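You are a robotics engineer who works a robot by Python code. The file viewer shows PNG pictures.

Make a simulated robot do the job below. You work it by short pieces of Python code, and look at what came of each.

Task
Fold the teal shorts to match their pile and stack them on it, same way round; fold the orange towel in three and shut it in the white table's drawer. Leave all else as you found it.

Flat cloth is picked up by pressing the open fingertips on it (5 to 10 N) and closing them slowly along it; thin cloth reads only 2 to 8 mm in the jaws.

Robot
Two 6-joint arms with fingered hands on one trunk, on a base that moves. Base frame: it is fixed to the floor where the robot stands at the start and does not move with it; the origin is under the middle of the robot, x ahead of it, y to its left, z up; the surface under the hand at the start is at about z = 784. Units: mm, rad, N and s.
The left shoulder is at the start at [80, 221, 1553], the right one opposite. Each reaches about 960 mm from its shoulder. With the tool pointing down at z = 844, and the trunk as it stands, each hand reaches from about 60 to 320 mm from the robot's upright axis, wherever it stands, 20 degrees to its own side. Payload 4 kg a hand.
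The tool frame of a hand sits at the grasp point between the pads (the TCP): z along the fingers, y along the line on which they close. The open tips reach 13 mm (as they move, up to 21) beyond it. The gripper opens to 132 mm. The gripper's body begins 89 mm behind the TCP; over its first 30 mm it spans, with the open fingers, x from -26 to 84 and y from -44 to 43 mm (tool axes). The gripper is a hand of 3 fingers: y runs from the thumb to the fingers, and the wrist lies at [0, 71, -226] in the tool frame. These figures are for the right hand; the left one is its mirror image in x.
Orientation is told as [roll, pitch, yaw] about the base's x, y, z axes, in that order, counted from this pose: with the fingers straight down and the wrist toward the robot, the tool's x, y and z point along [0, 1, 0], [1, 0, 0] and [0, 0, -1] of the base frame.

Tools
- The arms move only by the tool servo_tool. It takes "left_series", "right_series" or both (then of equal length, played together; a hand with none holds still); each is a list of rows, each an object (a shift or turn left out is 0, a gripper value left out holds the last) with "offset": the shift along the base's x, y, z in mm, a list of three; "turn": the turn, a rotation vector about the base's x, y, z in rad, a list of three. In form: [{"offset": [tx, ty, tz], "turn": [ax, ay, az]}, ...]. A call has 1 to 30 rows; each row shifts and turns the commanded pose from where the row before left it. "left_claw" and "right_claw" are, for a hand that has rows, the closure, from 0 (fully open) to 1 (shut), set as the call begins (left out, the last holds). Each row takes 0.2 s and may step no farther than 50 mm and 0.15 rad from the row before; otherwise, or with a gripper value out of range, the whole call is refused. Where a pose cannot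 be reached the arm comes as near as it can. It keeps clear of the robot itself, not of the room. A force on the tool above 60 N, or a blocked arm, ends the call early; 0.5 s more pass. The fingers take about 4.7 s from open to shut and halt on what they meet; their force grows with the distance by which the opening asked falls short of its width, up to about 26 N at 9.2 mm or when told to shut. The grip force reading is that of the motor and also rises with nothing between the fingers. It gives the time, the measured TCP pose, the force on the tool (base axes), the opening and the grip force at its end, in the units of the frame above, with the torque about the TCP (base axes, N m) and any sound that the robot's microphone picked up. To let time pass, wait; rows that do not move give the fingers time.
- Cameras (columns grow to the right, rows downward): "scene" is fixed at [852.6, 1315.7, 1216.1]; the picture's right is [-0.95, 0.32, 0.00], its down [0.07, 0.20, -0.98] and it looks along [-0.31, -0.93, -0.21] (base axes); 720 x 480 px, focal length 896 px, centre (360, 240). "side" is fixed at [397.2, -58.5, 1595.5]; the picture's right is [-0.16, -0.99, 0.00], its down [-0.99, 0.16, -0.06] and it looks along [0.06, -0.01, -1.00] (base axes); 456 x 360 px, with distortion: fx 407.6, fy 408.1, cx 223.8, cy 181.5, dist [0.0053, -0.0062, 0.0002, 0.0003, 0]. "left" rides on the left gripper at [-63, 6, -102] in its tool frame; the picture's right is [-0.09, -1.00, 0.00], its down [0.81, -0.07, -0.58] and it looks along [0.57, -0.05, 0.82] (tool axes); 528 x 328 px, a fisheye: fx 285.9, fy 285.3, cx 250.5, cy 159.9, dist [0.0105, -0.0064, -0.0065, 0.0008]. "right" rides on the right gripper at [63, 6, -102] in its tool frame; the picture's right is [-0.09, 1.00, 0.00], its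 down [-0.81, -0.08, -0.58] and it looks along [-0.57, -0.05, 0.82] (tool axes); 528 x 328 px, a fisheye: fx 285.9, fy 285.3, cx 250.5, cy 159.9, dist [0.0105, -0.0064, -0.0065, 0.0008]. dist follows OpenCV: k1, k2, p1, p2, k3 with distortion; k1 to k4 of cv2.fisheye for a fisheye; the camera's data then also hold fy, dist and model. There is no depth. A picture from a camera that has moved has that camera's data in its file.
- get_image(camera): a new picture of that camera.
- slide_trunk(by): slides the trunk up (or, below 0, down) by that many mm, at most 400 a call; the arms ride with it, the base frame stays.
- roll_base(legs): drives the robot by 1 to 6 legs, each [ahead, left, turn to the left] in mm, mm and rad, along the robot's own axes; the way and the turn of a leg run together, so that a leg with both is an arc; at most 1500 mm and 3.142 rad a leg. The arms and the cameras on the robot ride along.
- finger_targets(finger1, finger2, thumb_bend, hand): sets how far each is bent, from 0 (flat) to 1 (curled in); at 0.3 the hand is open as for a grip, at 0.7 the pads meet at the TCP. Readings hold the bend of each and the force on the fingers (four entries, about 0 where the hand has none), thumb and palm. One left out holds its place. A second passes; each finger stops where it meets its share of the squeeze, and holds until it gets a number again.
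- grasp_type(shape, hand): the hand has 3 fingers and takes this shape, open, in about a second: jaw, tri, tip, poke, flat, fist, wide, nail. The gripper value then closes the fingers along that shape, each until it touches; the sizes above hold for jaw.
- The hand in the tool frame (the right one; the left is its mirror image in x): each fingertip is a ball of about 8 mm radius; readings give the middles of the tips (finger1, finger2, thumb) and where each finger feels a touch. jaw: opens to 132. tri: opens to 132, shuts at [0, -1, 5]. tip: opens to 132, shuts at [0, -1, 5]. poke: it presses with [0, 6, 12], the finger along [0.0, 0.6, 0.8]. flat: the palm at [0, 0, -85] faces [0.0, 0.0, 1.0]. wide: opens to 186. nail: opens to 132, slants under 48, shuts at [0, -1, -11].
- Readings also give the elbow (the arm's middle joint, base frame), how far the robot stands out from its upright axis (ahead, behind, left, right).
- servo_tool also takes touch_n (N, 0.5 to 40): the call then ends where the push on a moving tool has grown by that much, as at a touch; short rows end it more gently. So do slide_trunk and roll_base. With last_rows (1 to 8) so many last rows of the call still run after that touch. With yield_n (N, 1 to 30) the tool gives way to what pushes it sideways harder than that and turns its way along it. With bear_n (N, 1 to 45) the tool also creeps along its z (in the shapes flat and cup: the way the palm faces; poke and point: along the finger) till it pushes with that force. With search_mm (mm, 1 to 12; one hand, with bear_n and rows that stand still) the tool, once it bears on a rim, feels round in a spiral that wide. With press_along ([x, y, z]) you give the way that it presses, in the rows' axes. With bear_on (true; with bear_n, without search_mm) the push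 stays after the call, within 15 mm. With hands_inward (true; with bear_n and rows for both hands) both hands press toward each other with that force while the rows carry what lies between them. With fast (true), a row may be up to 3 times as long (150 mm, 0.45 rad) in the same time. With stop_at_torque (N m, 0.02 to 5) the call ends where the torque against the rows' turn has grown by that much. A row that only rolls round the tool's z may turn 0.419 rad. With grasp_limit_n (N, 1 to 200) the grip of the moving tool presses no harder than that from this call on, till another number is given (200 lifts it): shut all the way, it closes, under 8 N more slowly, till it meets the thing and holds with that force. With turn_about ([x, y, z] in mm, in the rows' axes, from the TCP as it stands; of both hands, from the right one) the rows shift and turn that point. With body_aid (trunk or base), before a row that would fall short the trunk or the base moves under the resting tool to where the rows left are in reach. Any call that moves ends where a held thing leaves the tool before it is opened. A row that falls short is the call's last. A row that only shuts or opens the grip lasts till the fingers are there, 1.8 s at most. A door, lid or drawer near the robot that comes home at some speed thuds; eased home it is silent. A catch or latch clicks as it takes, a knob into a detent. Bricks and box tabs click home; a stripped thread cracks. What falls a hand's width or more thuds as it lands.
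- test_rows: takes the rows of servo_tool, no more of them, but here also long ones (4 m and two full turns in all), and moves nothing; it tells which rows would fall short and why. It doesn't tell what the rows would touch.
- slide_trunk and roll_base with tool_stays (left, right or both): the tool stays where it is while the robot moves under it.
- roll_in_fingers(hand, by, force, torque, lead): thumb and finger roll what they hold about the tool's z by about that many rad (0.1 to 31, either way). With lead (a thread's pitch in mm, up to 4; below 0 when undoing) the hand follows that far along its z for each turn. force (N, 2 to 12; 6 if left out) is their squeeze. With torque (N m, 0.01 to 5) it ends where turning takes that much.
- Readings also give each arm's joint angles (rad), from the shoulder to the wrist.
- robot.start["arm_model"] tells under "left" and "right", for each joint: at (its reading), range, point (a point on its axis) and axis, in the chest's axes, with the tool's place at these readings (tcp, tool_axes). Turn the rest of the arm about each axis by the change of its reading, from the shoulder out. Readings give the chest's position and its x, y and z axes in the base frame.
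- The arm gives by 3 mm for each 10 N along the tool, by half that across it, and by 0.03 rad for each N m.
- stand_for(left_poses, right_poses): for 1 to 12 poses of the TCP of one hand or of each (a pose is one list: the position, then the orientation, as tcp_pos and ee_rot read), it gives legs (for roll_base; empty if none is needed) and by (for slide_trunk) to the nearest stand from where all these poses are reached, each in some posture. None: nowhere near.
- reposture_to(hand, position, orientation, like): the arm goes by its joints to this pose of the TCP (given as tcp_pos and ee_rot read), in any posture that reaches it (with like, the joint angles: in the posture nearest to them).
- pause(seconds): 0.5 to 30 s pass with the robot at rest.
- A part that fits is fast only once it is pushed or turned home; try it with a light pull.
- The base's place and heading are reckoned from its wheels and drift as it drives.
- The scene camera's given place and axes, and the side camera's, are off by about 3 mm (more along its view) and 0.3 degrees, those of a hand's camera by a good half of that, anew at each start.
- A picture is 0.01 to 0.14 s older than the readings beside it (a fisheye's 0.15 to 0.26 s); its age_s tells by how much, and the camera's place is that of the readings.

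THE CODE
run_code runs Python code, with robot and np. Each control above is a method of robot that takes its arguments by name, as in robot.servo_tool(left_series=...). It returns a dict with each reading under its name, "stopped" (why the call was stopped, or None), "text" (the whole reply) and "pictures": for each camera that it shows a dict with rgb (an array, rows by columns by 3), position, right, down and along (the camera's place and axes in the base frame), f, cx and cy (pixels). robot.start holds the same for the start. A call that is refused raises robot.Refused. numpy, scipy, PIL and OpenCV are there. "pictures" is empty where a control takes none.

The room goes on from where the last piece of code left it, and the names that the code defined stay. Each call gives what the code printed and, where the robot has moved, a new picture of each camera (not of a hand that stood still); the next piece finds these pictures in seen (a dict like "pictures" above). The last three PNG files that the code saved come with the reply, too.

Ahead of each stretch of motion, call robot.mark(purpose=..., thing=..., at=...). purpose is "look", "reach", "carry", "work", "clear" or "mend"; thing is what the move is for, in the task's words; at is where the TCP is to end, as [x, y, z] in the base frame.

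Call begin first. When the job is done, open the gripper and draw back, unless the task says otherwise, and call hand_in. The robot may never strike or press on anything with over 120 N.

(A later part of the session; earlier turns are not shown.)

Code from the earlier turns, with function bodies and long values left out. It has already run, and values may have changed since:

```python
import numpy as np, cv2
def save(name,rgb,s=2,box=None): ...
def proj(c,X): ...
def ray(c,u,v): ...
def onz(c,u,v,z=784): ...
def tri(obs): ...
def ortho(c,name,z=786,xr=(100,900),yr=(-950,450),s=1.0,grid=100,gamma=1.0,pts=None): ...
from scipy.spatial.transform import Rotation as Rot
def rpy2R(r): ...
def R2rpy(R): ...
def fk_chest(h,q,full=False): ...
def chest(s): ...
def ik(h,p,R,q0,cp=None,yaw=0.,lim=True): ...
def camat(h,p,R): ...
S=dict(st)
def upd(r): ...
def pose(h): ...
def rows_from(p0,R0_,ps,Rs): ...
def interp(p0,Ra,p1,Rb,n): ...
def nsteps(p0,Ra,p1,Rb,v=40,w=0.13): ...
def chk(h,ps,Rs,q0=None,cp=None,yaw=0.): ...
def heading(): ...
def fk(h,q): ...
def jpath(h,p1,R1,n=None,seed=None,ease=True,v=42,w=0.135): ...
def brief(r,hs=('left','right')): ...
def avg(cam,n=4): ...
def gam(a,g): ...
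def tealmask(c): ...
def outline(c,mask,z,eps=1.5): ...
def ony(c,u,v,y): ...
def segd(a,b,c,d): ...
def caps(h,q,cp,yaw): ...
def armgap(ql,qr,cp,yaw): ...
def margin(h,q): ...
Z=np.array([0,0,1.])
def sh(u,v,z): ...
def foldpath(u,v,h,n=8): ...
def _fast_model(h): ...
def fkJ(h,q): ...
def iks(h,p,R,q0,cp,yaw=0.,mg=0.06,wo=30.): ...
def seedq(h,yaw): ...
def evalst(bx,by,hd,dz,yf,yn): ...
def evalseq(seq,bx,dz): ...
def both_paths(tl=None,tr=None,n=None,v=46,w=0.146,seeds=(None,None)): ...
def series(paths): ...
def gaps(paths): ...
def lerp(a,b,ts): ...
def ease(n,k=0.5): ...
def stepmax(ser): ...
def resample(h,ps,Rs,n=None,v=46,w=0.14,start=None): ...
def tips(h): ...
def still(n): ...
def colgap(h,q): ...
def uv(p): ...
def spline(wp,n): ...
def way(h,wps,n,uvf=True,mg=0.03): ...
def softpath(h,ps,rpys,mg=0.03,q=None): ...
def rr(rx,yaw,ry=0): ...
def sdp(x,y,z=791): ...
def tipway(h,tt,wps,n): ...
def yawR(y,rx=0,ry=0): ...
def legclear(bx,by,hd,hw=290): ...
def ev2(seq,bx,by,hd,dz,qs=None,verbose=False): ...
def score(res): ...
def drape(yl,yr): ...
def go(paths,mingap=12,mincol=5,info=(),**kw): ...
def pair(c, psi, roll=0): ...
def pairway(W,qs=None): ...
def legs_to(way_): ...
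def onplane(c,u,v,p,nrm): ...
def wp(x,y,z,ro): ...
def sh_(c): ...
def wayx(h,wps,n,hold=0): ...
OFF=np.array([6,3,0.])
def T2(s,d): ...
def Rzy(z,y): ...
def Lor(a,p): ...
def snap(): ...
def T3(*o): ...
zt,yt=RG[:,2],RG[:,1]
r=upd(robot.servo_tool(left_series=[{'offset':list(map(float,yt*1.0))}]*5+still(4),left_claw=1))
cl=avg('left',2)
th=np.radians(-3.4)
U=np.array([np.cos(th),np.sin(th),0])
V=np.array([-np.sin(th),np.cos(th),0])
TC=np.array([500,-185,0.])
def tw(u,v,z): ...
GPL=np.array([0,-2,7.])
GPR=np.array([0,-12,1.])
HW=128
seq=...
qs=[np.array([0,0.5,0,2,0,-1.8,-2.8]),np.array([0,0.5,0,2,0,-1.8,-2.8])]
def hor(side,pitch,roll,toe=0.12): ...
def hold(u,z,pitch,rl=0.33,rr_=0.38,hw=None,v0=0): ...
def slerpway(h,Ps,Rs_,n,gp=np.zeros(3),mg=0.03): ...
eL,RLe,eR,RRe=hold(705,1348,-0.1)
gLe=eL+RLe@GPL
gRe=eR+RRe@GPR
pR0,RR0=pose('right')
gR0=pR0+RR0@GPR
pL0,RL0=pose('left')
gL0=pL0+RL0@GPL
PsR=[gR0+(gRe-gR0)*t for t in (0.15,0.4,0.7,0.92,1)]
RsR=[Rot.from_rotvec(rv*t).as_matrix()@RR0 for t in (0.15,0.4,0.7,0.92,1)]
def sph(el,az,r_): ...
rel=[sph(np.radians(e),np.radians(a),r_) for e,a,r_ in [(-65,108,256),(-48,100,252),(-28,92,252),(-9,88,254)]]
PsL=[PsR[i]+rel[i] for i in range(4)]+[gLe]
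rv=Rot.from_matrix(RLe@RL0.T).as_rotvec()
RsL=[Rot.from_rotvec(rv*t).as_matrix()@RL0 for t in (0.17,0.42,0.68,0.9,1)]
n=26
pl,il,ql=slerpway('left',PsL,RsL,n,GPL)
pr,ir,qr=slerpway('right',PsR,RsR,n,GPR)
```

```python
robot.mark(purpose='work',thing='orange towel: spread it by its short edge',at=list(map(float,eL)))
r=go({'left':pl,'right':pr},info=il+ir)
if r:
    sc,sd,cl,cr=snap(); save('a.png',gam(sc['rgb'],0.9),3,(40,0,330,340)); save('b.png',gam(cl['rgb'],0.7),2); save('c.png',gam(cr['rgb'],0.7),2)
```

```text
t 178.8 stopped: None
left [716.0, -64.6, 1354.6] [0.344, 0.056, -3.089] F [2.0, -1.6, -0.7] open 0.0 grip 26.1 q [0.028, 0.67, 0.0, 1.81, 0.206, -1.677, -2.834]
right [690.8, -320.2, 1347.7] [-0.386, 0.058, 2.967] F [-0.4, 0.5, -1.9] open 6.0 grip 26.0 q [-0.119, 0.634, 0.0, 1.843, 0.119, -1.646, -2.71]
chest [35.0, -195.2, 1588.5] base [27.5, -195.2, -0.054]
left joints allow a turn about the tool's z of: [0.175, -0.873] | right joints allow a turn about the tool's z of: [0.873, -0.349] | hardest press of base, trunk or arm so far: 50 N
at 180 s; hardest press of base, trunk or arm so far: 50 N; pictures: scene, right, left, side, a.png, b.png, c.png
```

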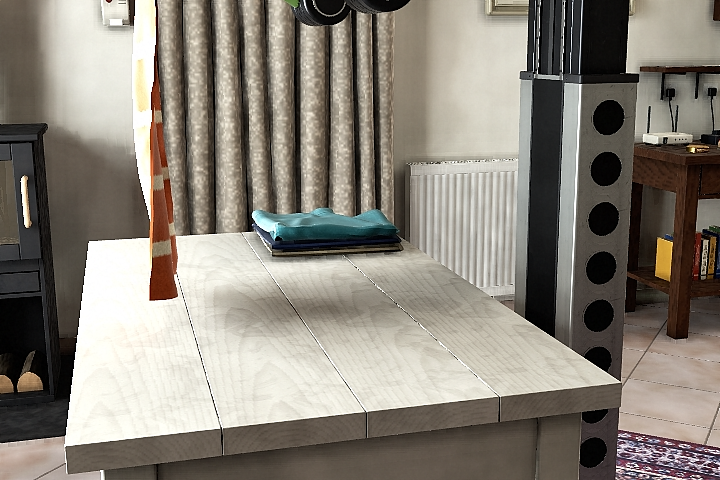

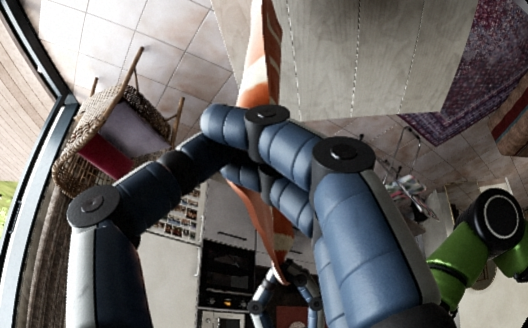

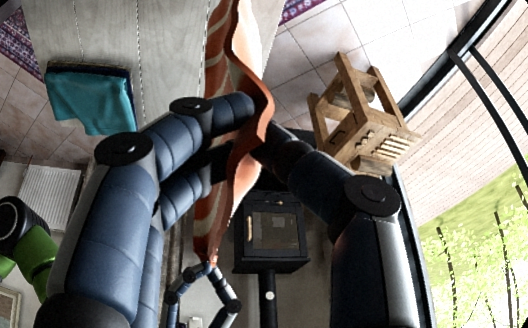

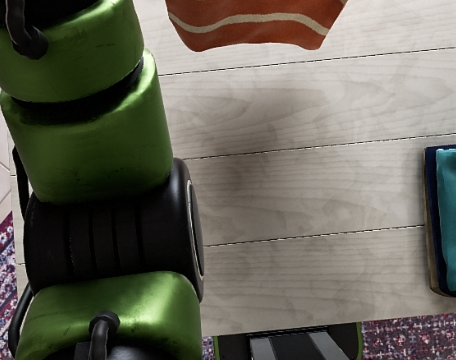

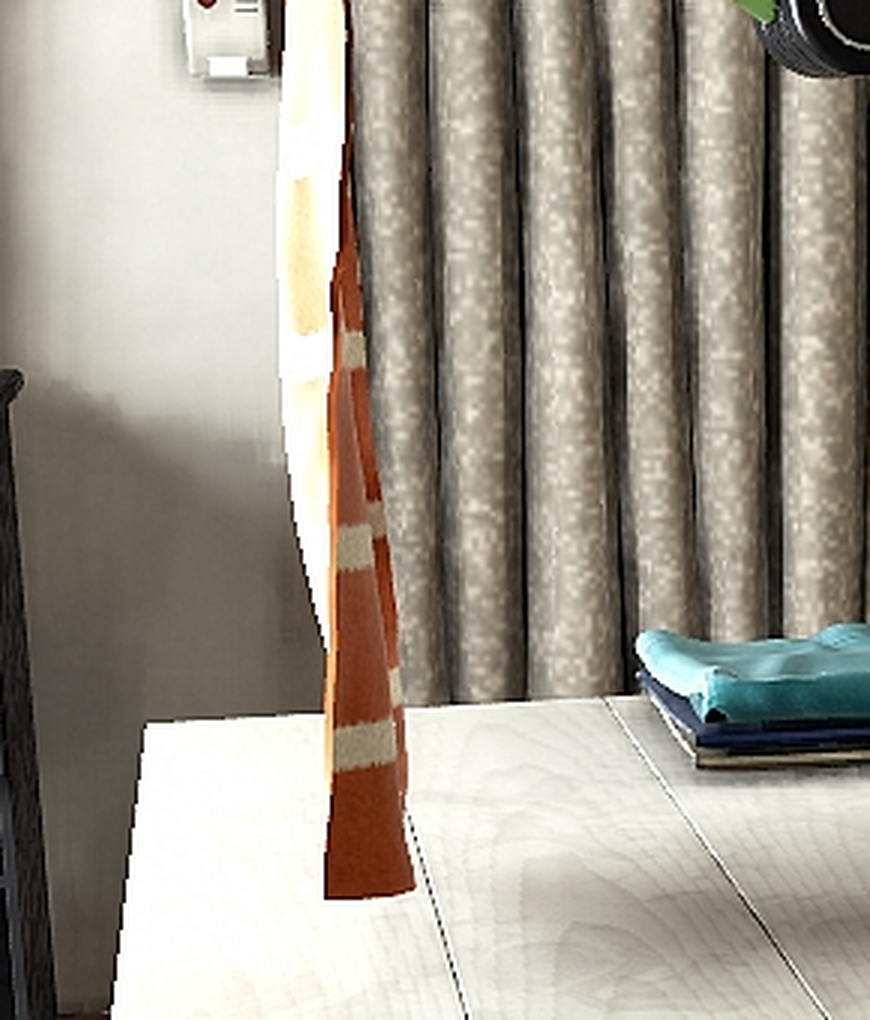

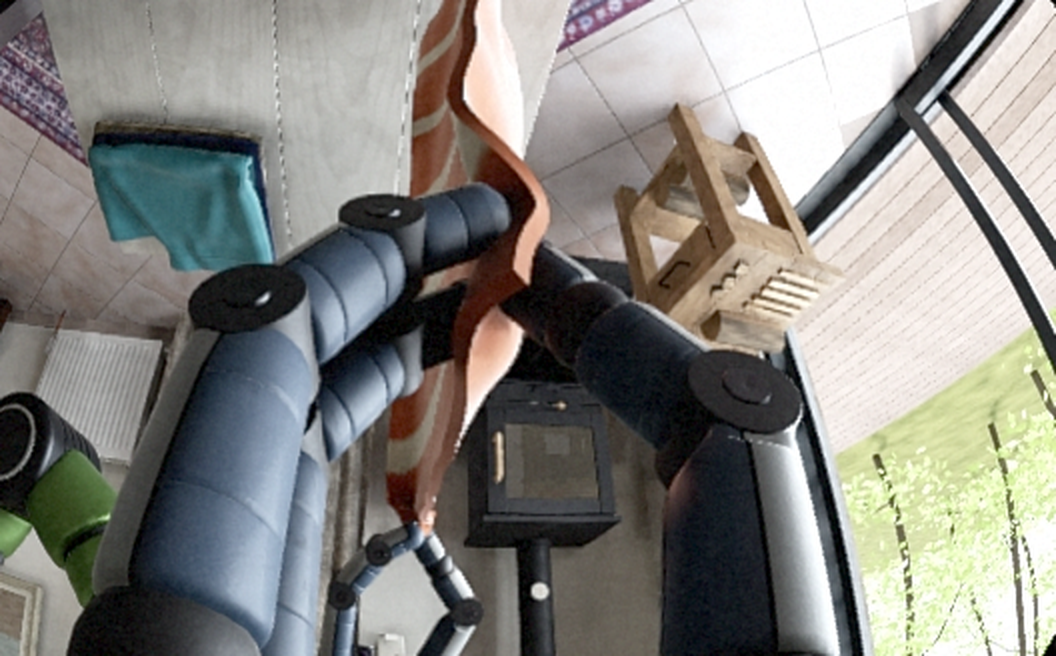

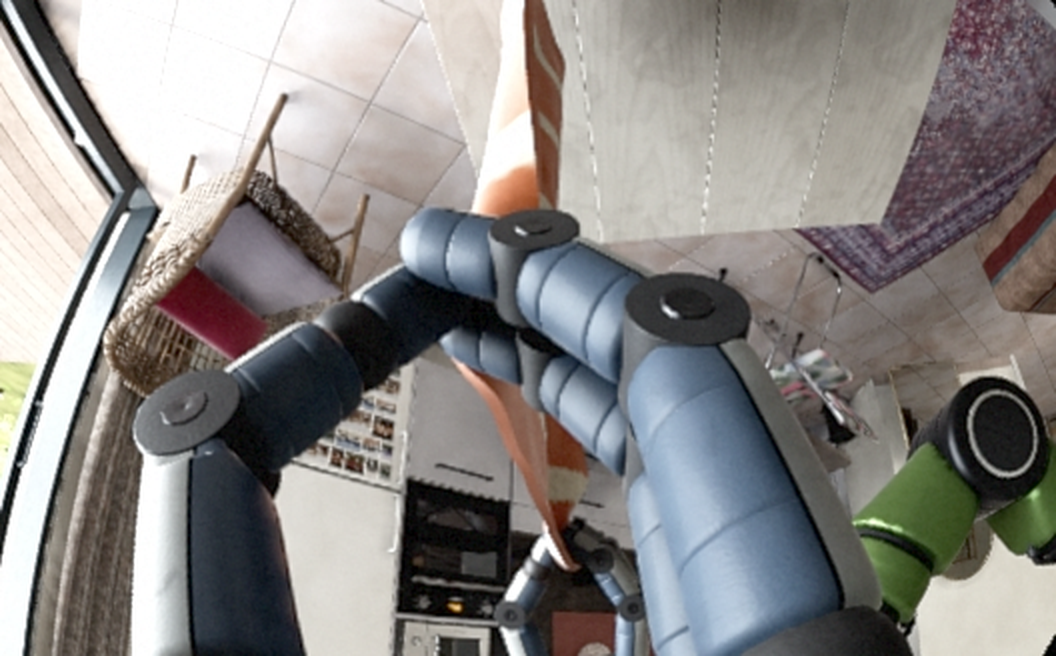

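```python
print(T3((sc,40+325/3,899/3),(sd,167,14))); print(T3((sc,40+415/3,888/3),(sd,196,51)))
for u,v in [(325,899),(335,768),(335,728),(335,572),(335,527),(335,370),(335,333),(335,175)]:
    print(ony(sc,40+u/3,v/3,-50).round())
print(onz(sd,320,48,810),onz(sd,167,14,810))
print([pose(h)[0]+pose(h)[1]@g for h,g in(('left',GPL),('right',GPR))])
save('a.png',gam(sd['rgb'],0.7),6,(150,0,370,70))
```

```text
(array([753. ,  -7.5, 849.3]), [[-8.3, -3.3], [-0.0, 7.5]])
(array([693.2, -52.1, 832.9]), [[-1.1, -0.3], [-0.0, 0.9]])
[738. -50. 831.]
[729. -50. 900.]
[728. -50. 921.]
[ 724.  -50. 1001.]
[ 723.  -50. 1023.]
[ 720.  -50. 1101.]
[ 719.  -50. 1120.]
[ 715.  -50. 1196.]
[ 671.31 -293.88  810.  ] [786.65  -7.13 810.  ]
[array([ 718.49,  -66.83, 1348.13]), array([ 702.72, -321.92, 1347.47])]
at 180 s; hardest press of base, trunk or arm so far: 50 N; pictures: a.png
```

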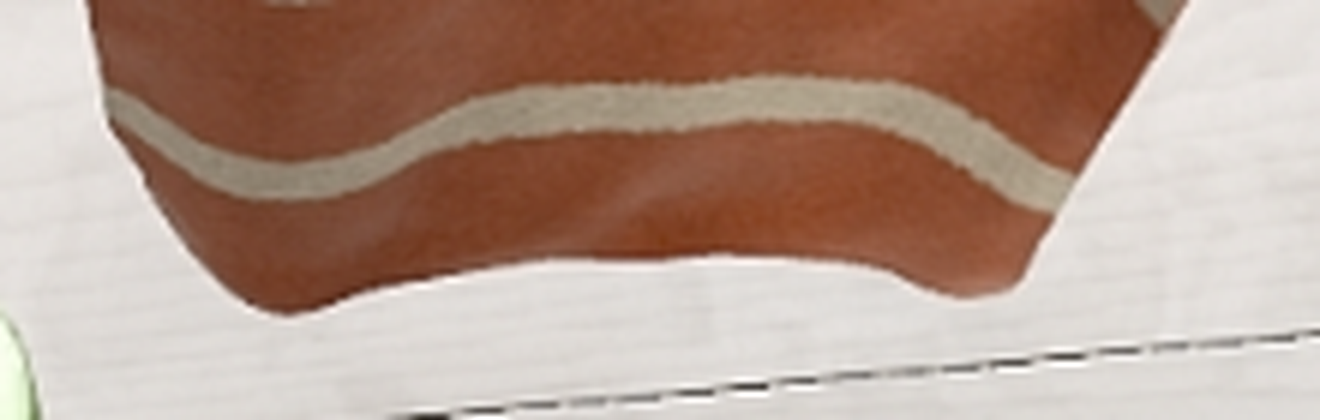

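```python
HW=130
def hold(u,z,pitch,rl=0.42,rr_=0.38,hw=None,v0=0,du=0):
    hw=HW if hw is None else hw
    Rl=hor('left',pitch,rl,0.18); Rr=hor('right',pitch,rr_,0.1)
    return tw(u,v0+hw,z)-Rl@GPL,Rl,tw(u+du,v0-hw,z)-Rr@GPR,Rr
def holdway(wps,n):
    H=[hold(*w[:3],**(w[3] if len(w)>3 else {})) for w in wps]
    pl,il,ql=slerpway('left',[h[0]+h[1]@GPL for h in H],[h[1] for h in H],n,GPL)
    pr,ir,qr=slerpway('right',[h[2]+h[3]@GPR for h in H],[h[3] for h in H],n,GPR)
    return {'left':pl,'right':pr},il,ir,ql,qr
paths,il,ir,ql,qr=holdway([(692,1312,-0.1),(655,1266,-0.12),(600,1212,-0.15),(535,1150,-0.15),(465,1085,-0.15),(400,1024,-0.15),(345,975,-0.12),(315,950,-0.08)],30)
print(il,ir,ql,qr,sep='\n')
robot.mark(purpose='work',thing='orange towel: lay it flat',at=list(map(float,paths['left'][0][-1])))
r=go(paths,info=il+ir,mincol=10)
if r:
    sc,sd,cl,cr=snap(); ortho(sd,'a.png',z=788,xr=(200,800),yr=(-450,100),s=1.8,gamma=0.8,grid=50); save('b.png',gam(sc['rgb'],0.9),3,(120,100,480,340))
```

```text
[(0, 0, 331), (0, 0, 325), (0, 0, 318), (0, 0, 309), (0, 0, 298), (0, 0, 284), (0, 0, 269), (0, 0, 252), (0, 0, 232), (0, 0, 211), (0, 0, 189), (0, 0, 166), (0, 0, 143), (0, 0, 119), (0, 0, 94), (0, 0, 70), (0, 0, 45), (0, 0, 23), (0, 1, 14), (0, 2, 12), (0, 3, 11), (0, 4, 11), (0, 5, 11), (0, 5, 12), (0, 6, 12), (0, 6, 13), (0, 6, 14), (0, 7, 14), (0, 7, 15), (0, 7, 15)]
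[(0, 0, 307), (0, 0, 301), (0, 0, 293), (0, 0, 284), (0, 0, 273), (0, 0, 258), (0, 0, 242), (0, 0, 224), (0, 0, 204), (0, 0, 183), (0, 0, 160), (0, 0, 137), (0, 0, 114), (0, 0, 92), (0, 0, 72), (0, 0, 57), (0, 0, 52), (0, 0, 54), (0, 0, 56), (0, 0, 57), (0, 0, 59), (0, 0, 62), (0, 0, 64), (0, 0, 71), (0, 0, 78), (0, 0, 85), (0, 0, 90), (0, 0, 95), (0, 0, 99), (0, 0, 102)]
[ 0.06 -0.69  0.    2.07  0.23 -0.64 -2.97]
[-0.47 -0.67  0.    2.02 -0.22 -0.55 -2.3 ]
t 187.0 stopped: None
left [325.2, -38.4, 958.0] [0.333, 0.003, -2.962] F [1.7, -1.8, 0.3] open 0.0 grip 26.1 q [0.063, -0.686, 0.0, 2.061, 0.234, -0.635, -2.983]
right [299.8, -299.4, 952.0] [-0.387, 0.04, 2.99] F [-0.6, 1.0, -1.2] open 6.0 grip 26.1 q [-0.466, -0.67, 0.0, 2.016, -0.22, -0.545, -2.306]
chest [29.3, -195.5, 1588.5] base [27.5, -195.2, -0.054]
left joints allow a turn about the tool's z of: [0.0, 0.0] | right joints allow a turn about the tool's z of: [2.269, 0.0] | hardest press of base, trunk or arm so far: 50 N
at 187 s; hardest press of base, trunk or arm so far: 50 N; pictures: scene, right, left, side, a.png, b.png
```

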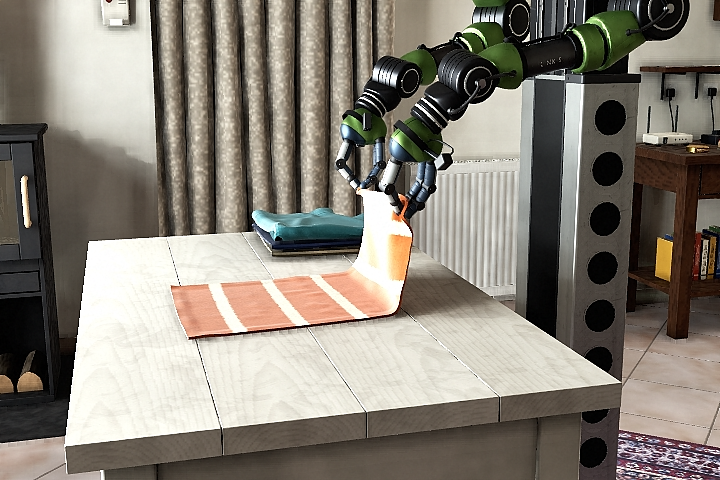

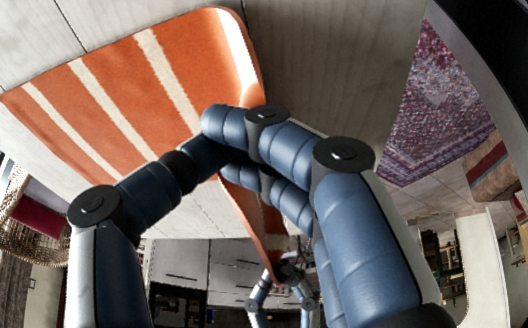

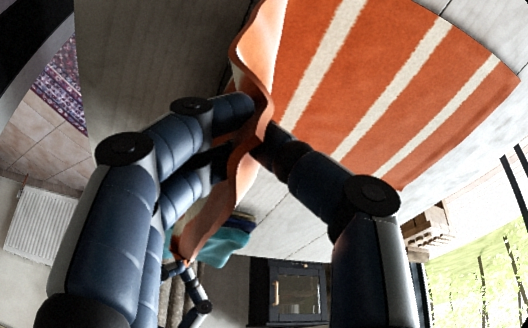

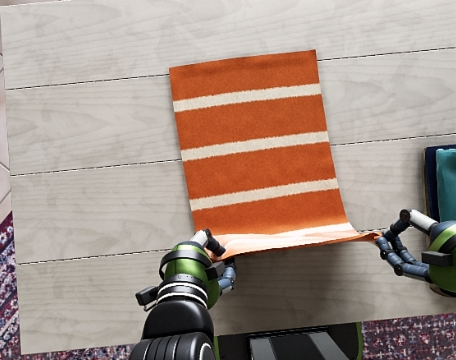

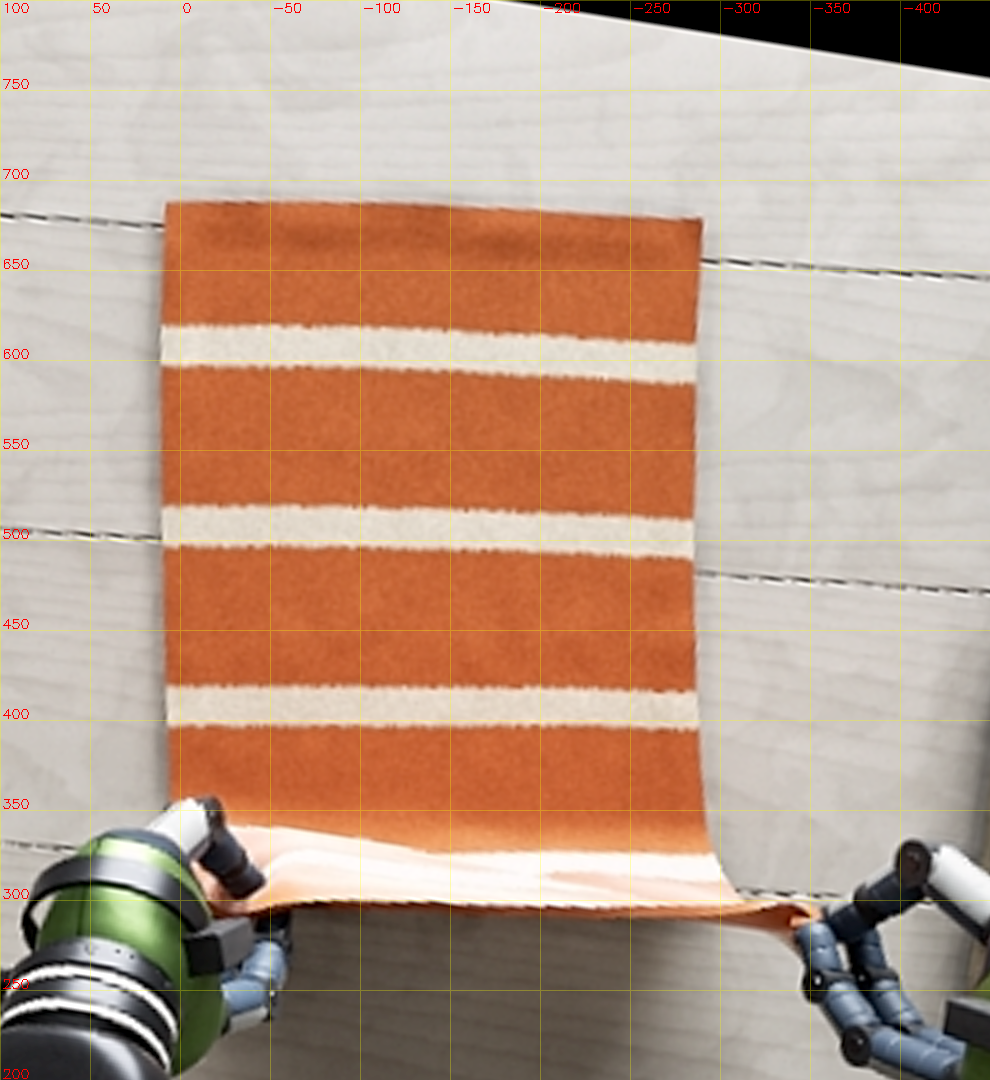

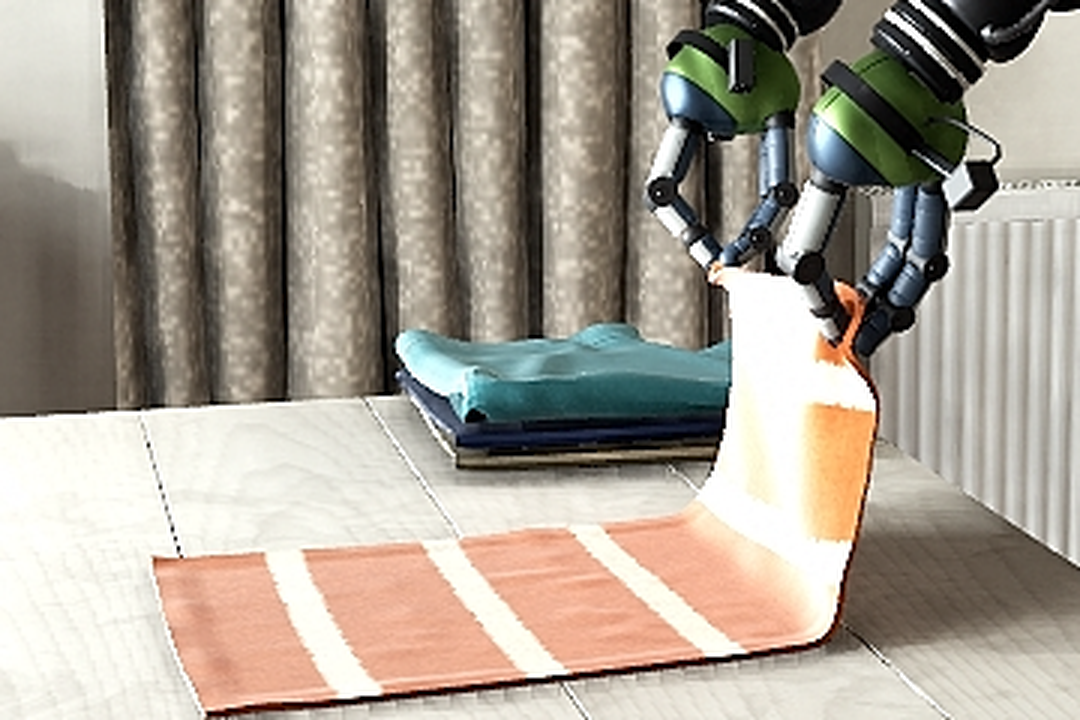

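```python
th=np.radians(-0.8); U=np.array([np.cos(th),np.sin(th),0]); V=np.array([-np.sin(th),np.cos(th),0]); TC=np.array([500,-145,0.])
kw=lambda v0,du: dict(v0=v0,du=du,hw=131,rl=0.42,rr_=0.38)
paths,il,ir,ql,qr=holdway([(340,932,0.05,kw(-16,-4)),(378,900,0.22,kw(-6,2)),(415,866,0.38,kw(-1,6)),(447,832,0.5,kw(0,9)),(464,812,0.55,kw(0,10))],20)
print(il,ir,ql,qr,sep='\n')
print(np.array([np.linalg.norm(a+A@GPL-b-B@GPR) for a,A,b,B in zip(*paths['left'],*paths['right'])]).round())
robot.mark(purpose='work',thing='orange towel: fold the near third',at=list(map(float,paths['left'][0][-1])))
r=go(paths,info=il+ir,mincol=8)
if r:
    sc,sd,cl,cr=snap(); ortho(sd,'a.png',z=792,xr=(250,750),yr=(-400,100),s=2,gamma=0.8,grid=50); save('b.png',gam(sc['rgb'],1.0),4,(150,200,430,350))
```

```text
[(0, 2, 8), (0, 4, 3), (0, 5, -1), (0, 6, -3), (0, 6, -3), (0, 6, -2), (0, 5, 1), (0, 5, 4), (0, 4, 22), (0, 4, 43), (0, 3, 63), (0, 3, 83), (0, 3, 104), (0, 2, 124), (0, 2, 144), (0, 2, 160), (0, 2, 174), (0, 2, 187), (0, 2, 198), (0, 2, 208)]
[(0, 0, 91), (0, 0, 83), (0, 0, 75), (0, 0, 70), (0, 0, 68), (0, 0, 67), (0, 0, 65), (0, 0, 64), (0, 0, 63), (0, 0, 62), (0, 0, 67), (0, 0, 79), (0, 0, 94), (0, 0, 113), (0, 0, 132), (0, 0, 149), (0, 0, 164), (0, 0, 178), (0, 0, 191), (0, 0, 203)]
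[ 0.16  0.24  0.    0.85  0.23 -0.97 -2.97]
[-0.22  0.32  0.    0.72  0.26 -0.86 -2.81]
[262. 262. 262. 263. 263. 263. 263. 262. 262. 262. 262. 262. 262. 262. 262. 262. 262. 262. 262. 262.]
NOT RUN
{'left_series': (14, np.float64(0.043)), 'right_series': (15, np.float64(0.044))}
202 203 203 204 204 204 204 203 203 203 203 203 203 203 203 203 203 203 203 203
-3
every row is in reach
left fingertips at the last pose, as now bent (base frame): [[463.0, 0.0, 813.0], [474.0, -21.0, 818.0], [478.0, -8.0, 810.0]]
right fingertips at the last pose, as now bent (base frame): [[476.0, -284.0, 809.0], [478.0, -260.0, 817.0], [483.0, -273.0, 810.0]]
at 187 s; hardest press of base, trunk or arm so far: 50 N; pictures: scene, side
```

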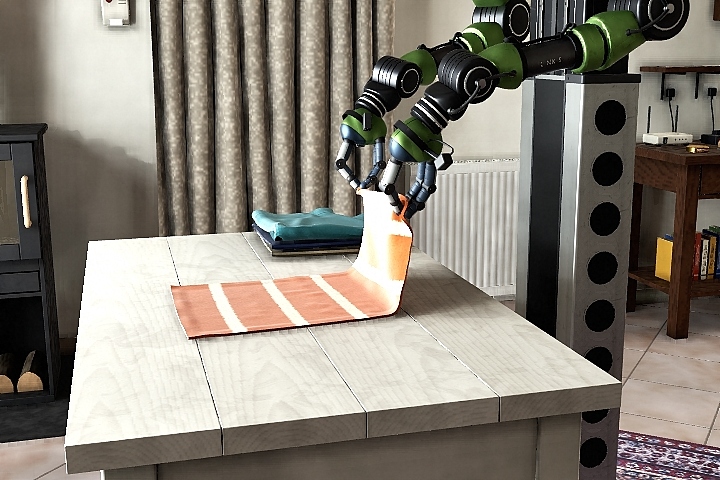

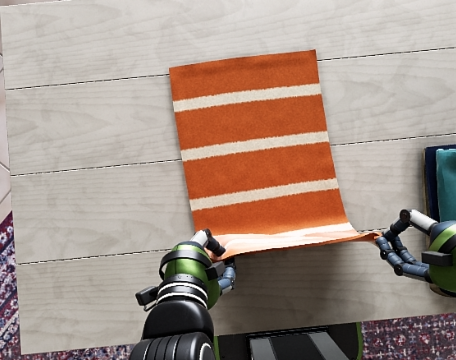

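```python
def hold(u,z,pitch,rl=0.42,rr_=0.38,hw=None,v0=0,du=0,tl=0.18,tr=0.1):
    hw=HW if hw is None else hw
    Rl=hor('left',pitch,rl,tl); Rr=hor('right',pitch,rr_,tr)
    return tw(u,v0+hw,z)-Rl@GPL,Rl,tw(u+du,v0-hw,z)-Rr@GPR,Rr
kw=lambda v0,du,rl,tl: dict(v0=v0,du=du,hw=131,rl=rl,rr_=0.38,tl=tl)
paths,il,ir,ql,qr=holdway([(340,932,0.1,kw(-24,-4,0.29,0.2)),(378,900,0.27,kw(-12,2,0.28,0.24)),(415,866,0.4,kw(-2,6,0.32,0.27)),(447,832,0.5,kw(0,9,0.35,0.28)),(464,812,0.55,kw(0,10,0.36,0.28))],20)
print(il,ql,sep='\n')
r=go(paths,info=il+ir,mincol=8)
if r:
    sc,sd,cl,cr=snap(); ortho(sd,'a.png',z=792,xr=(250,750),yr=(-400,100),s=2,gamma=0.8,grid=50); save('b.png',gam(sc['rgb'],1.0),4,(150,200,430,350))
```

```text
[(0, 0, 16), (0, 0, 17), (0, 0, 18), (0, 0, 19), (0, 0, 19), (0, 0, 20), (0, 0, 20), (0, 0, 20), (0, 0, 28), (0, 0, 45), (0, 0, 64), (0, 0, 83), (0, 0, 103), (0, 0, 123), (0, 0, 142), (0, 0, 158), (0, 0, 172), (0, 0, 185), (0, 0, 197), (0, 0, 208)]
[ 0.13  0.24  0.    0.85  0.14 -0.99 -2.86]
t 191.5 stopped: stopped in row 17 (right hand): the held thing left the tool; the commanded pose is now the measured one
left [459.2, -8.8, 835.1] [0.185, -0.581, -2.834] F [0.0, 0.3, -1.2] open 0.0 grip 26.6 q [0.131, 0.11, 0.0, 1.089, 0.126, -1.045, -2.854]
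right [454.0, -271.1, 835.3] [-0.328, -0.541, 3.019] F [0.7, 1.1, -0.2] open 0.0 grip 0.0 q [-0.232, 0.175, 0.0, 0.99, 0.232, -0.927, -2.768]
chest [32.4, -195.0, 1588.5] base [27.5, -195.2, -0.054]
left joints allow a turn about the tool's z of: [0.0, -1.396] | right joints allow a turn about the tool's z of: [1.222, -0.175] | hardest press of base, trunk or arm so far: 50 N | stopped in row 17 (right hand): the held thing left the tool; the commanded pose is now the measured one
at 191 s; hardest press of base, trunk or arm so far: 50 N; pictures: scene, right, left, side, a.png, b.png
```

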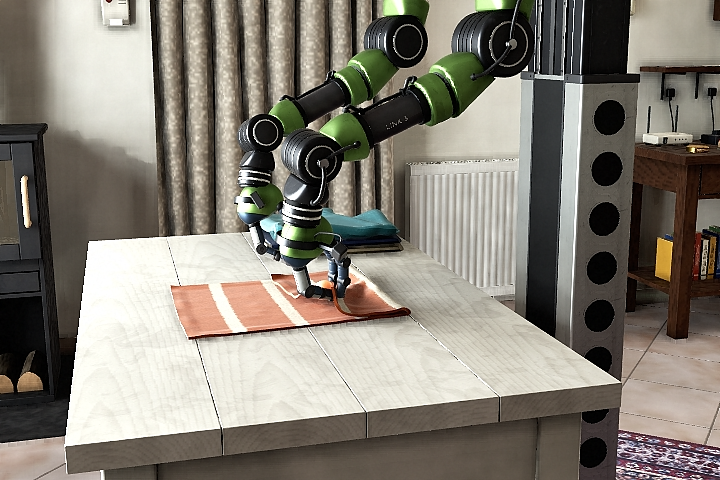

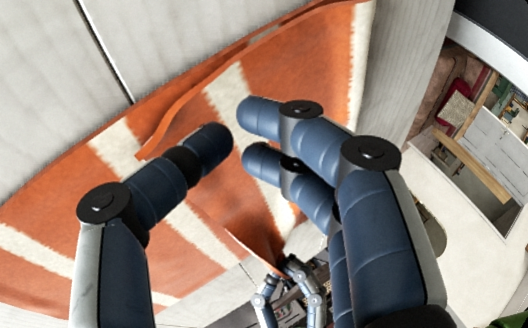

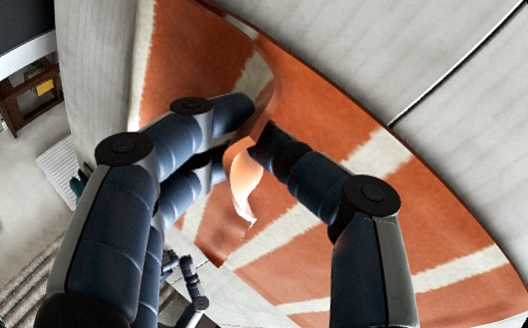

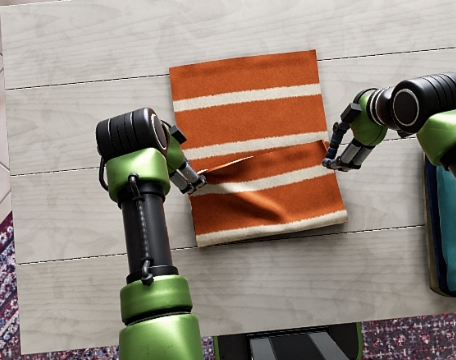

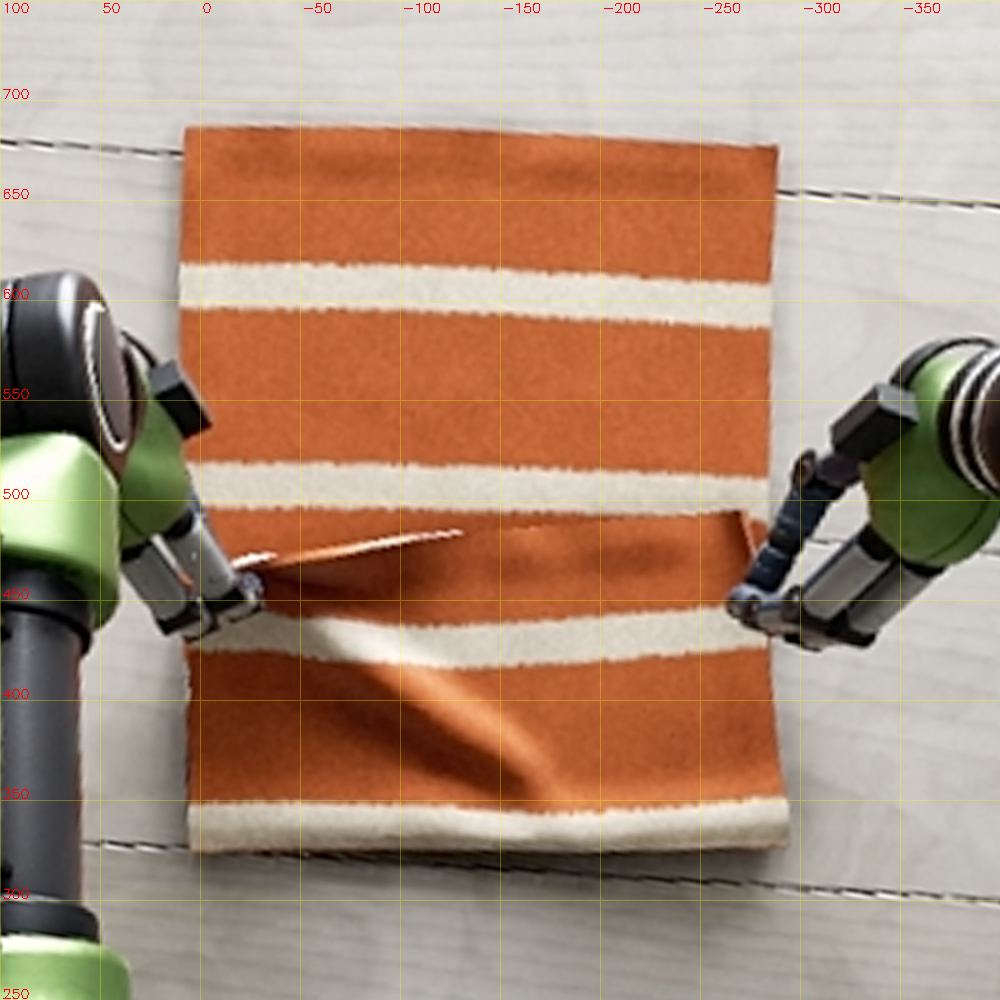

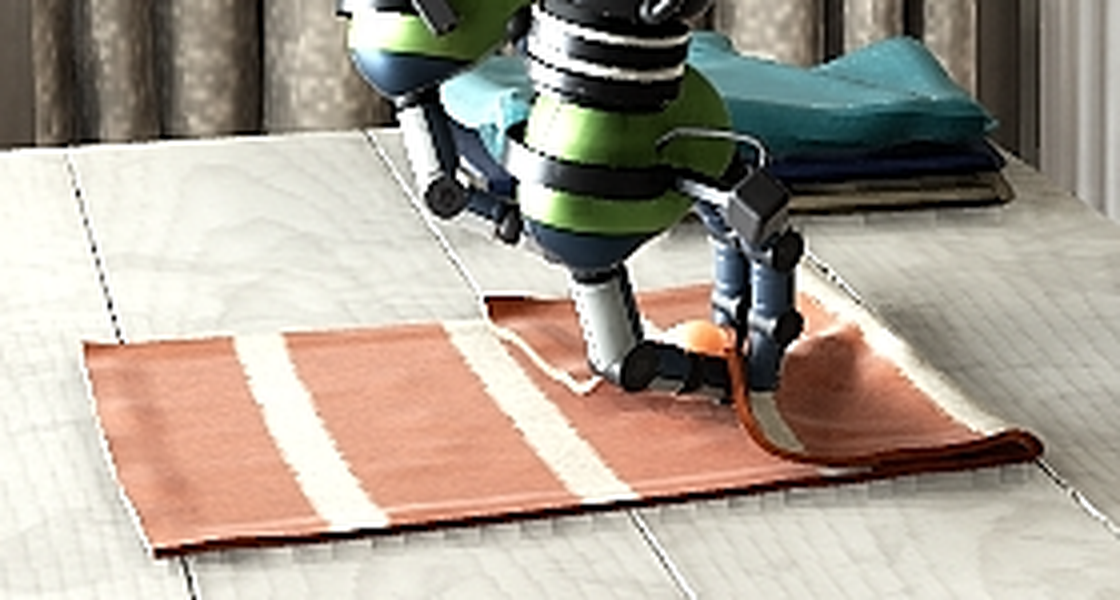

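```python
H=hold(471,810,0.55,**kw(0,10,0.36,0.28))
pl,il,ql=slerpway('left',[tw(466,131,819),tw(471,131,810)],[H[1],H[1]],5,GPL); print(il,ql)
r=go({'left':pl},info=il)
robot.mark(purpose='clear',thing='orange towel',at=[540,0,860])
p0,R0_=pose('left'); e0=S['left_ee_rot']
pl,il,ql=wayx('left',[list(p0+[12,0,2])+e0,list(p0+[28,0,8])+list(R2rpy(hor('left',0.42,0.33,0.28))),list(p0+[45,0,30])+list(R2rpy(hor('left',0.25,0.28,0.28)))],7,hold=4); print(il,ql)
r=go({'left':pl},info=il,left_claw=0.8)
sc,sd,cl,cr=snap(); ortho(sd,'a.png',z=792,xr=(250,750),yr=(-400,100),s=2,gamma=0.8,grid=50); save('b.png',gam(sc['rgb'],1.0),4,(150,200,430,350))
```

```text
[(0, 0, 179), (0, 0, 195), (0, 0, 205), (0, 0, 211), (0, 0, 215)] [ 0.13  0.26  0.    0.81  0.14 -0.97 -2.87]
t 193.0 stopped: None
left [481.2, -9.1, 816.5] [0.181, -0.625, -2.831] F [-0.2, -0.3, -1.4] open 0.0 grip 26.1 q [0.129, 0.258, 0.0, 0.815, 0.14, -0.963, -2.868]
right [454.5, -271.1, 835.2] [-0.328, -0.541, 3.019] F [0.4, 0.5, -0.6] open 0.0 grip 2.7 q [-0.232, 0.173, 0.0, 0.991, 0.232, -0.927, -2.768]
chest [33.4, -194.9, 1588.5] base [27.5, -195.2, -0.054]
left joints allow a turn about the tool's z of: [0.0, -0.873] | hardest press of base, trunk or arm so far: 50 N
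[(0, 0, 220), (0, 0, 226), (0, 0, 227), (0, 0, 211), (0, 0, 194), (0, 0, 176), (0, 0, 156)] [ 0.09  0.11  0.    1.15  0.08 -0.86 -2.85]
t 197.1 stopped: None
left [526.2, -9.3, 845.4] [0.202, -0.319, -2.873] F [0.7, -0.6, -0.3] open 27.0 grip 0.0 q [0.091, 0.11, 0.0, 1.147, 0.086, -0.845, -2.852]
right [454.1, -271.2, 835.3] [-0.328, -0.541, 3.019] F [0.2, 0.8, -0.6] open 0.0 grip 3.2 q [-0.232, 0.173, 0.0, 0.991, 0.232, -0.927, -2.768]
chest [32.7, -195.0, 1588.5] base [27.5, -195.2, -0.054]
left joints allow a turn about the tool's z of: [0.0, -1.745] | hardest press of base, trunk or arm so far: 50 N
at 197 s; hardest press of base, trunk or arm so far: 50 N; pictures: scene, left, side, a.png, b.png
```

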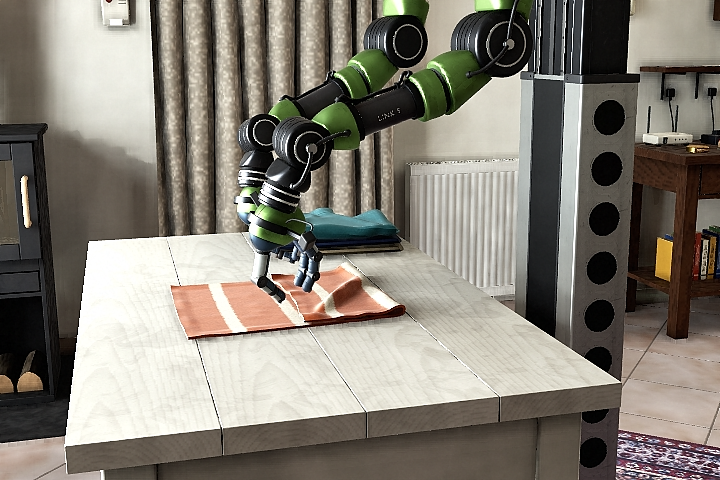

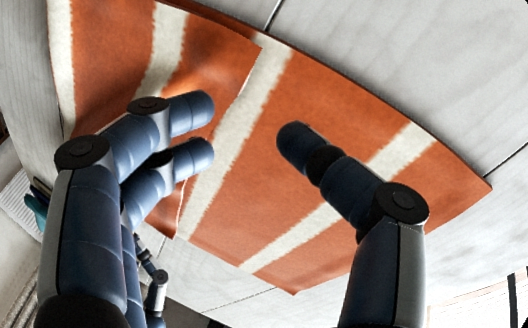

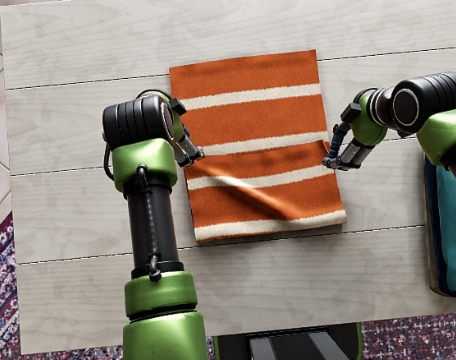

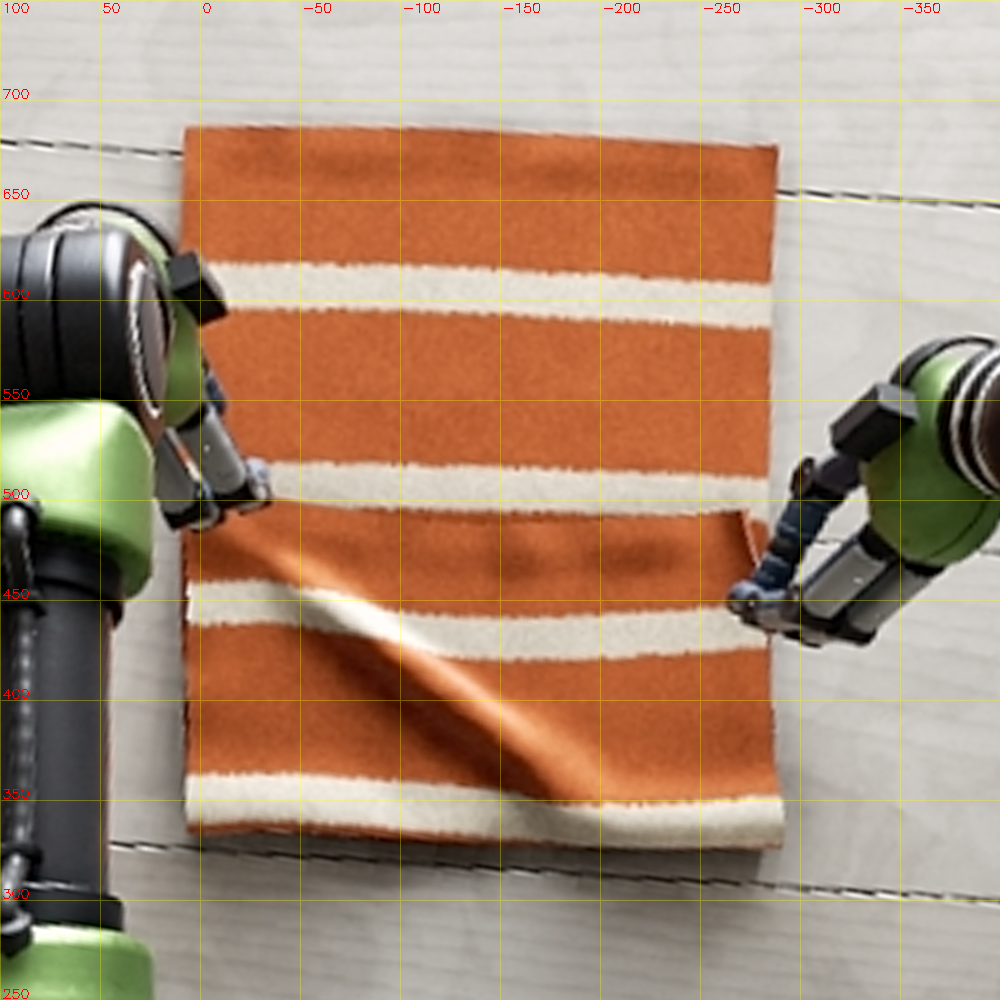

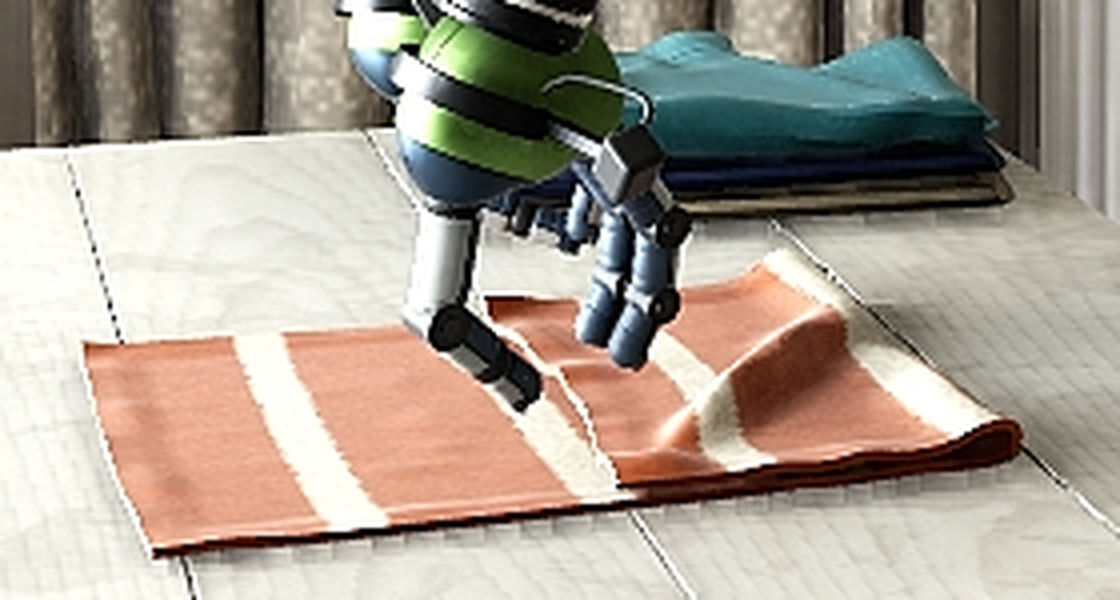

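```python
def Rh(side,pitch,roll,toe):
    sg=1 if side=='right' else -1
    R=rpy2R([0,0,np.pi+th-toe*sg])
    return Rot.from_rotvec(U*roll*sg).as_matrix()@Rot.from_rotvec(np.cross(R[:,1],Z)*pitch).as_matrix()@R
print(Rh('left',0.1,0,0.25).round(2))
FL=np.array([665,-20,0.]); FR=np.array([655,-260,0.])
def f2seq(toeL,toeR):
    out=[]
    for dx,z,p,ro,k in [(0,800,0.06,0,1),(-22,800,0.14,0,1),(-60,870,0,0.1,1),(-140,905,-0.2,0.15,0.8),(-210,875,-0.4,0.15,0.6),(-250,820,-0.6,0.15,0.5)]:
        out.append((FL+OFF+[dx,0,z],Rh('left',p,ro,toeL*k),FR+OFF+[dx,0,z],Rh('right',p,ro,toeR*k)))
    return out
for by in (-195,-145):
  for dz in (-90,-120,-150):
    res,q_=ev2(f2seq(0.28,0.2),27.5,by,-0.054,dz,[np.array(S['left_joint angles']),np.array(S['right_joint angles'])]); 
    q1=ev2(f2seq(0.28,0.2)[:1],27.5,by,-0.054,dz,[np.array(S['left_joint angles']),np.array(S['right_joint angles'])])[1]
    print(by,dz,res,q1[0],q1[1],q_[0],q_[1],sep='\n   ')
```

```text
[[ 0.23 -0.97 -0.1 ]
 [-0.97 -0.23 -0.02]
 [-0.    0.1  -1.  ]]
-195
   -90
   [(0, 0, 73, 234, 0), (0, 0, 82, 228, 0), (0, 0, 112, 149, 0), (0, 0, 119, 42, 0), (0, 0, 111, 45, 0), (0, 0, 100, 64, 0)]
   [-0.05  0.36  0.    1.03 -0.3  -0.81 -2.62]
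   [-0.38  0.52  0.    0.78 -0.45 -0.79 -2.36]
   [-0.27 -0.6   0.    1.78 -1.73 -0.4  -1.12]
   [-0.95 -0.39  0.    1.67 -1.43 -0.92 -1.26]
-195
   -120
   [(0, 0, 73, 225, 0), (0, 0, 82, 221, 0), (0, 0, 112, 150, 0), (0, 0, 119, 43, 0), (0, 0, 111, 45, 0), (0, 0, 100, 67, 0)]
   [-0.05  0.34  0.    1.15 -0.28 -0.91 -2.66]
   [-0.38  0.48  0.    0.94 -0.4  -0.9  -2.43]
   [-0.27 -0.63  0.    1.89 -1.55 -0.39 -1.32]
   [-0.95 -0.42  0.    1.78 -1.37 -0.93 -1.36]
-195
   -150
   [(0, 0, 73, 221, 0), (0, 0, 82, 217, 0), (0, 0, 112, 154, 0), (0, 0, 119, 47, 0), (0, 0, 111, 46, 0), (0, 0, 100, 70, 0)]
   [-0.05  0.33  0.    1.26 -0.26 -1.   -2.69]
   [-0.38  0.45  0.    1.07 -0.38 -0.99 -2.48]
   [-0.27 -0.66  0.    2.   -1.37 -0.4  -1.51]
   [-0.95 -0.44  0.    1.89 -1.31 -0.95 -1.46]
-145
   -90
   [(0, 0, 73, 233, 0), (0, 0, 82, 227, 0), (0, 0, 112, 146, 0), (0, 0, 119, 55, 0), (0, 0, 111, 69, 0), (0, 0, 100, 99, 0)]
   [-0.15  0.39  0.    0.98 -0.37 -0.83 -2.49]
   [-0.29  0.46  0.    0.88 -0.38 -0.79 -2.5 ]
   [-0.6  -0.54  0.    1.76 -1.53 -0.7  -1.21]
   [-0.76 -0.48  0.    1.72 -1.5  -0.74 -1.24]
-145
   -120
   [(0, 0, 73, 225, 0), (0, 0, 82, 219, 0), (0, 0, 112, 148, 0), (0, 0, 119, 56, 0), (0, 0, 111, 69, 0), (0, 0, 100, 105, 0)]
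   [-0.15  0.37  0.    1.11 -0.34 -0.93 -2.54]
   [-0.29  0.43  0.    1.02 -0.34 -0.89 -2.55]
   [-0.6  -0.57  0.    1.87 -1.44 -0.71 -1.33]
   [-0.76 -0.51  0.    1.83 -1.41 -0.75 -1.36]
-145
   -150
   [(0, 0, 73, 220, 0), (0, 0, 82, 215, 0), (0, 0, 112, 151, 0), (0, 0, 119, 58, 0), (0, 0, 111, 69, 0), (0, 0, 100, 110, 0)]
   [-0.15  0.35  0.    1.22 -0.32 -1.02 -2.58]
   [-0.29  0.41  0.    1.14 -0.32 -0.99 -2.59]
   [-0.6  -0.6   0.    1.97 -1.35 -0.72 -1.45]
   [-0.76 -0.54  0.    1.94 -1.33 -0.77 -1.47]
at 197 s; hardest press of base, trunk or arm so far: 50 N; pictures: none, as the robot has not moved
```

```python
sc,sd,lf,rt=snap()
save('sc.png',sc['rgb'],2)
ortho(sd,'o.png',z=790,xr=(200,800),yr=(-450,150),s=1.5,grid=50)
save('sd.png',sd['rgb'],2)
```

```text
at 197 s; hardest press of base, trunk or arm so far: 50 N; pictures: sc.png, o.png, sd.png
```

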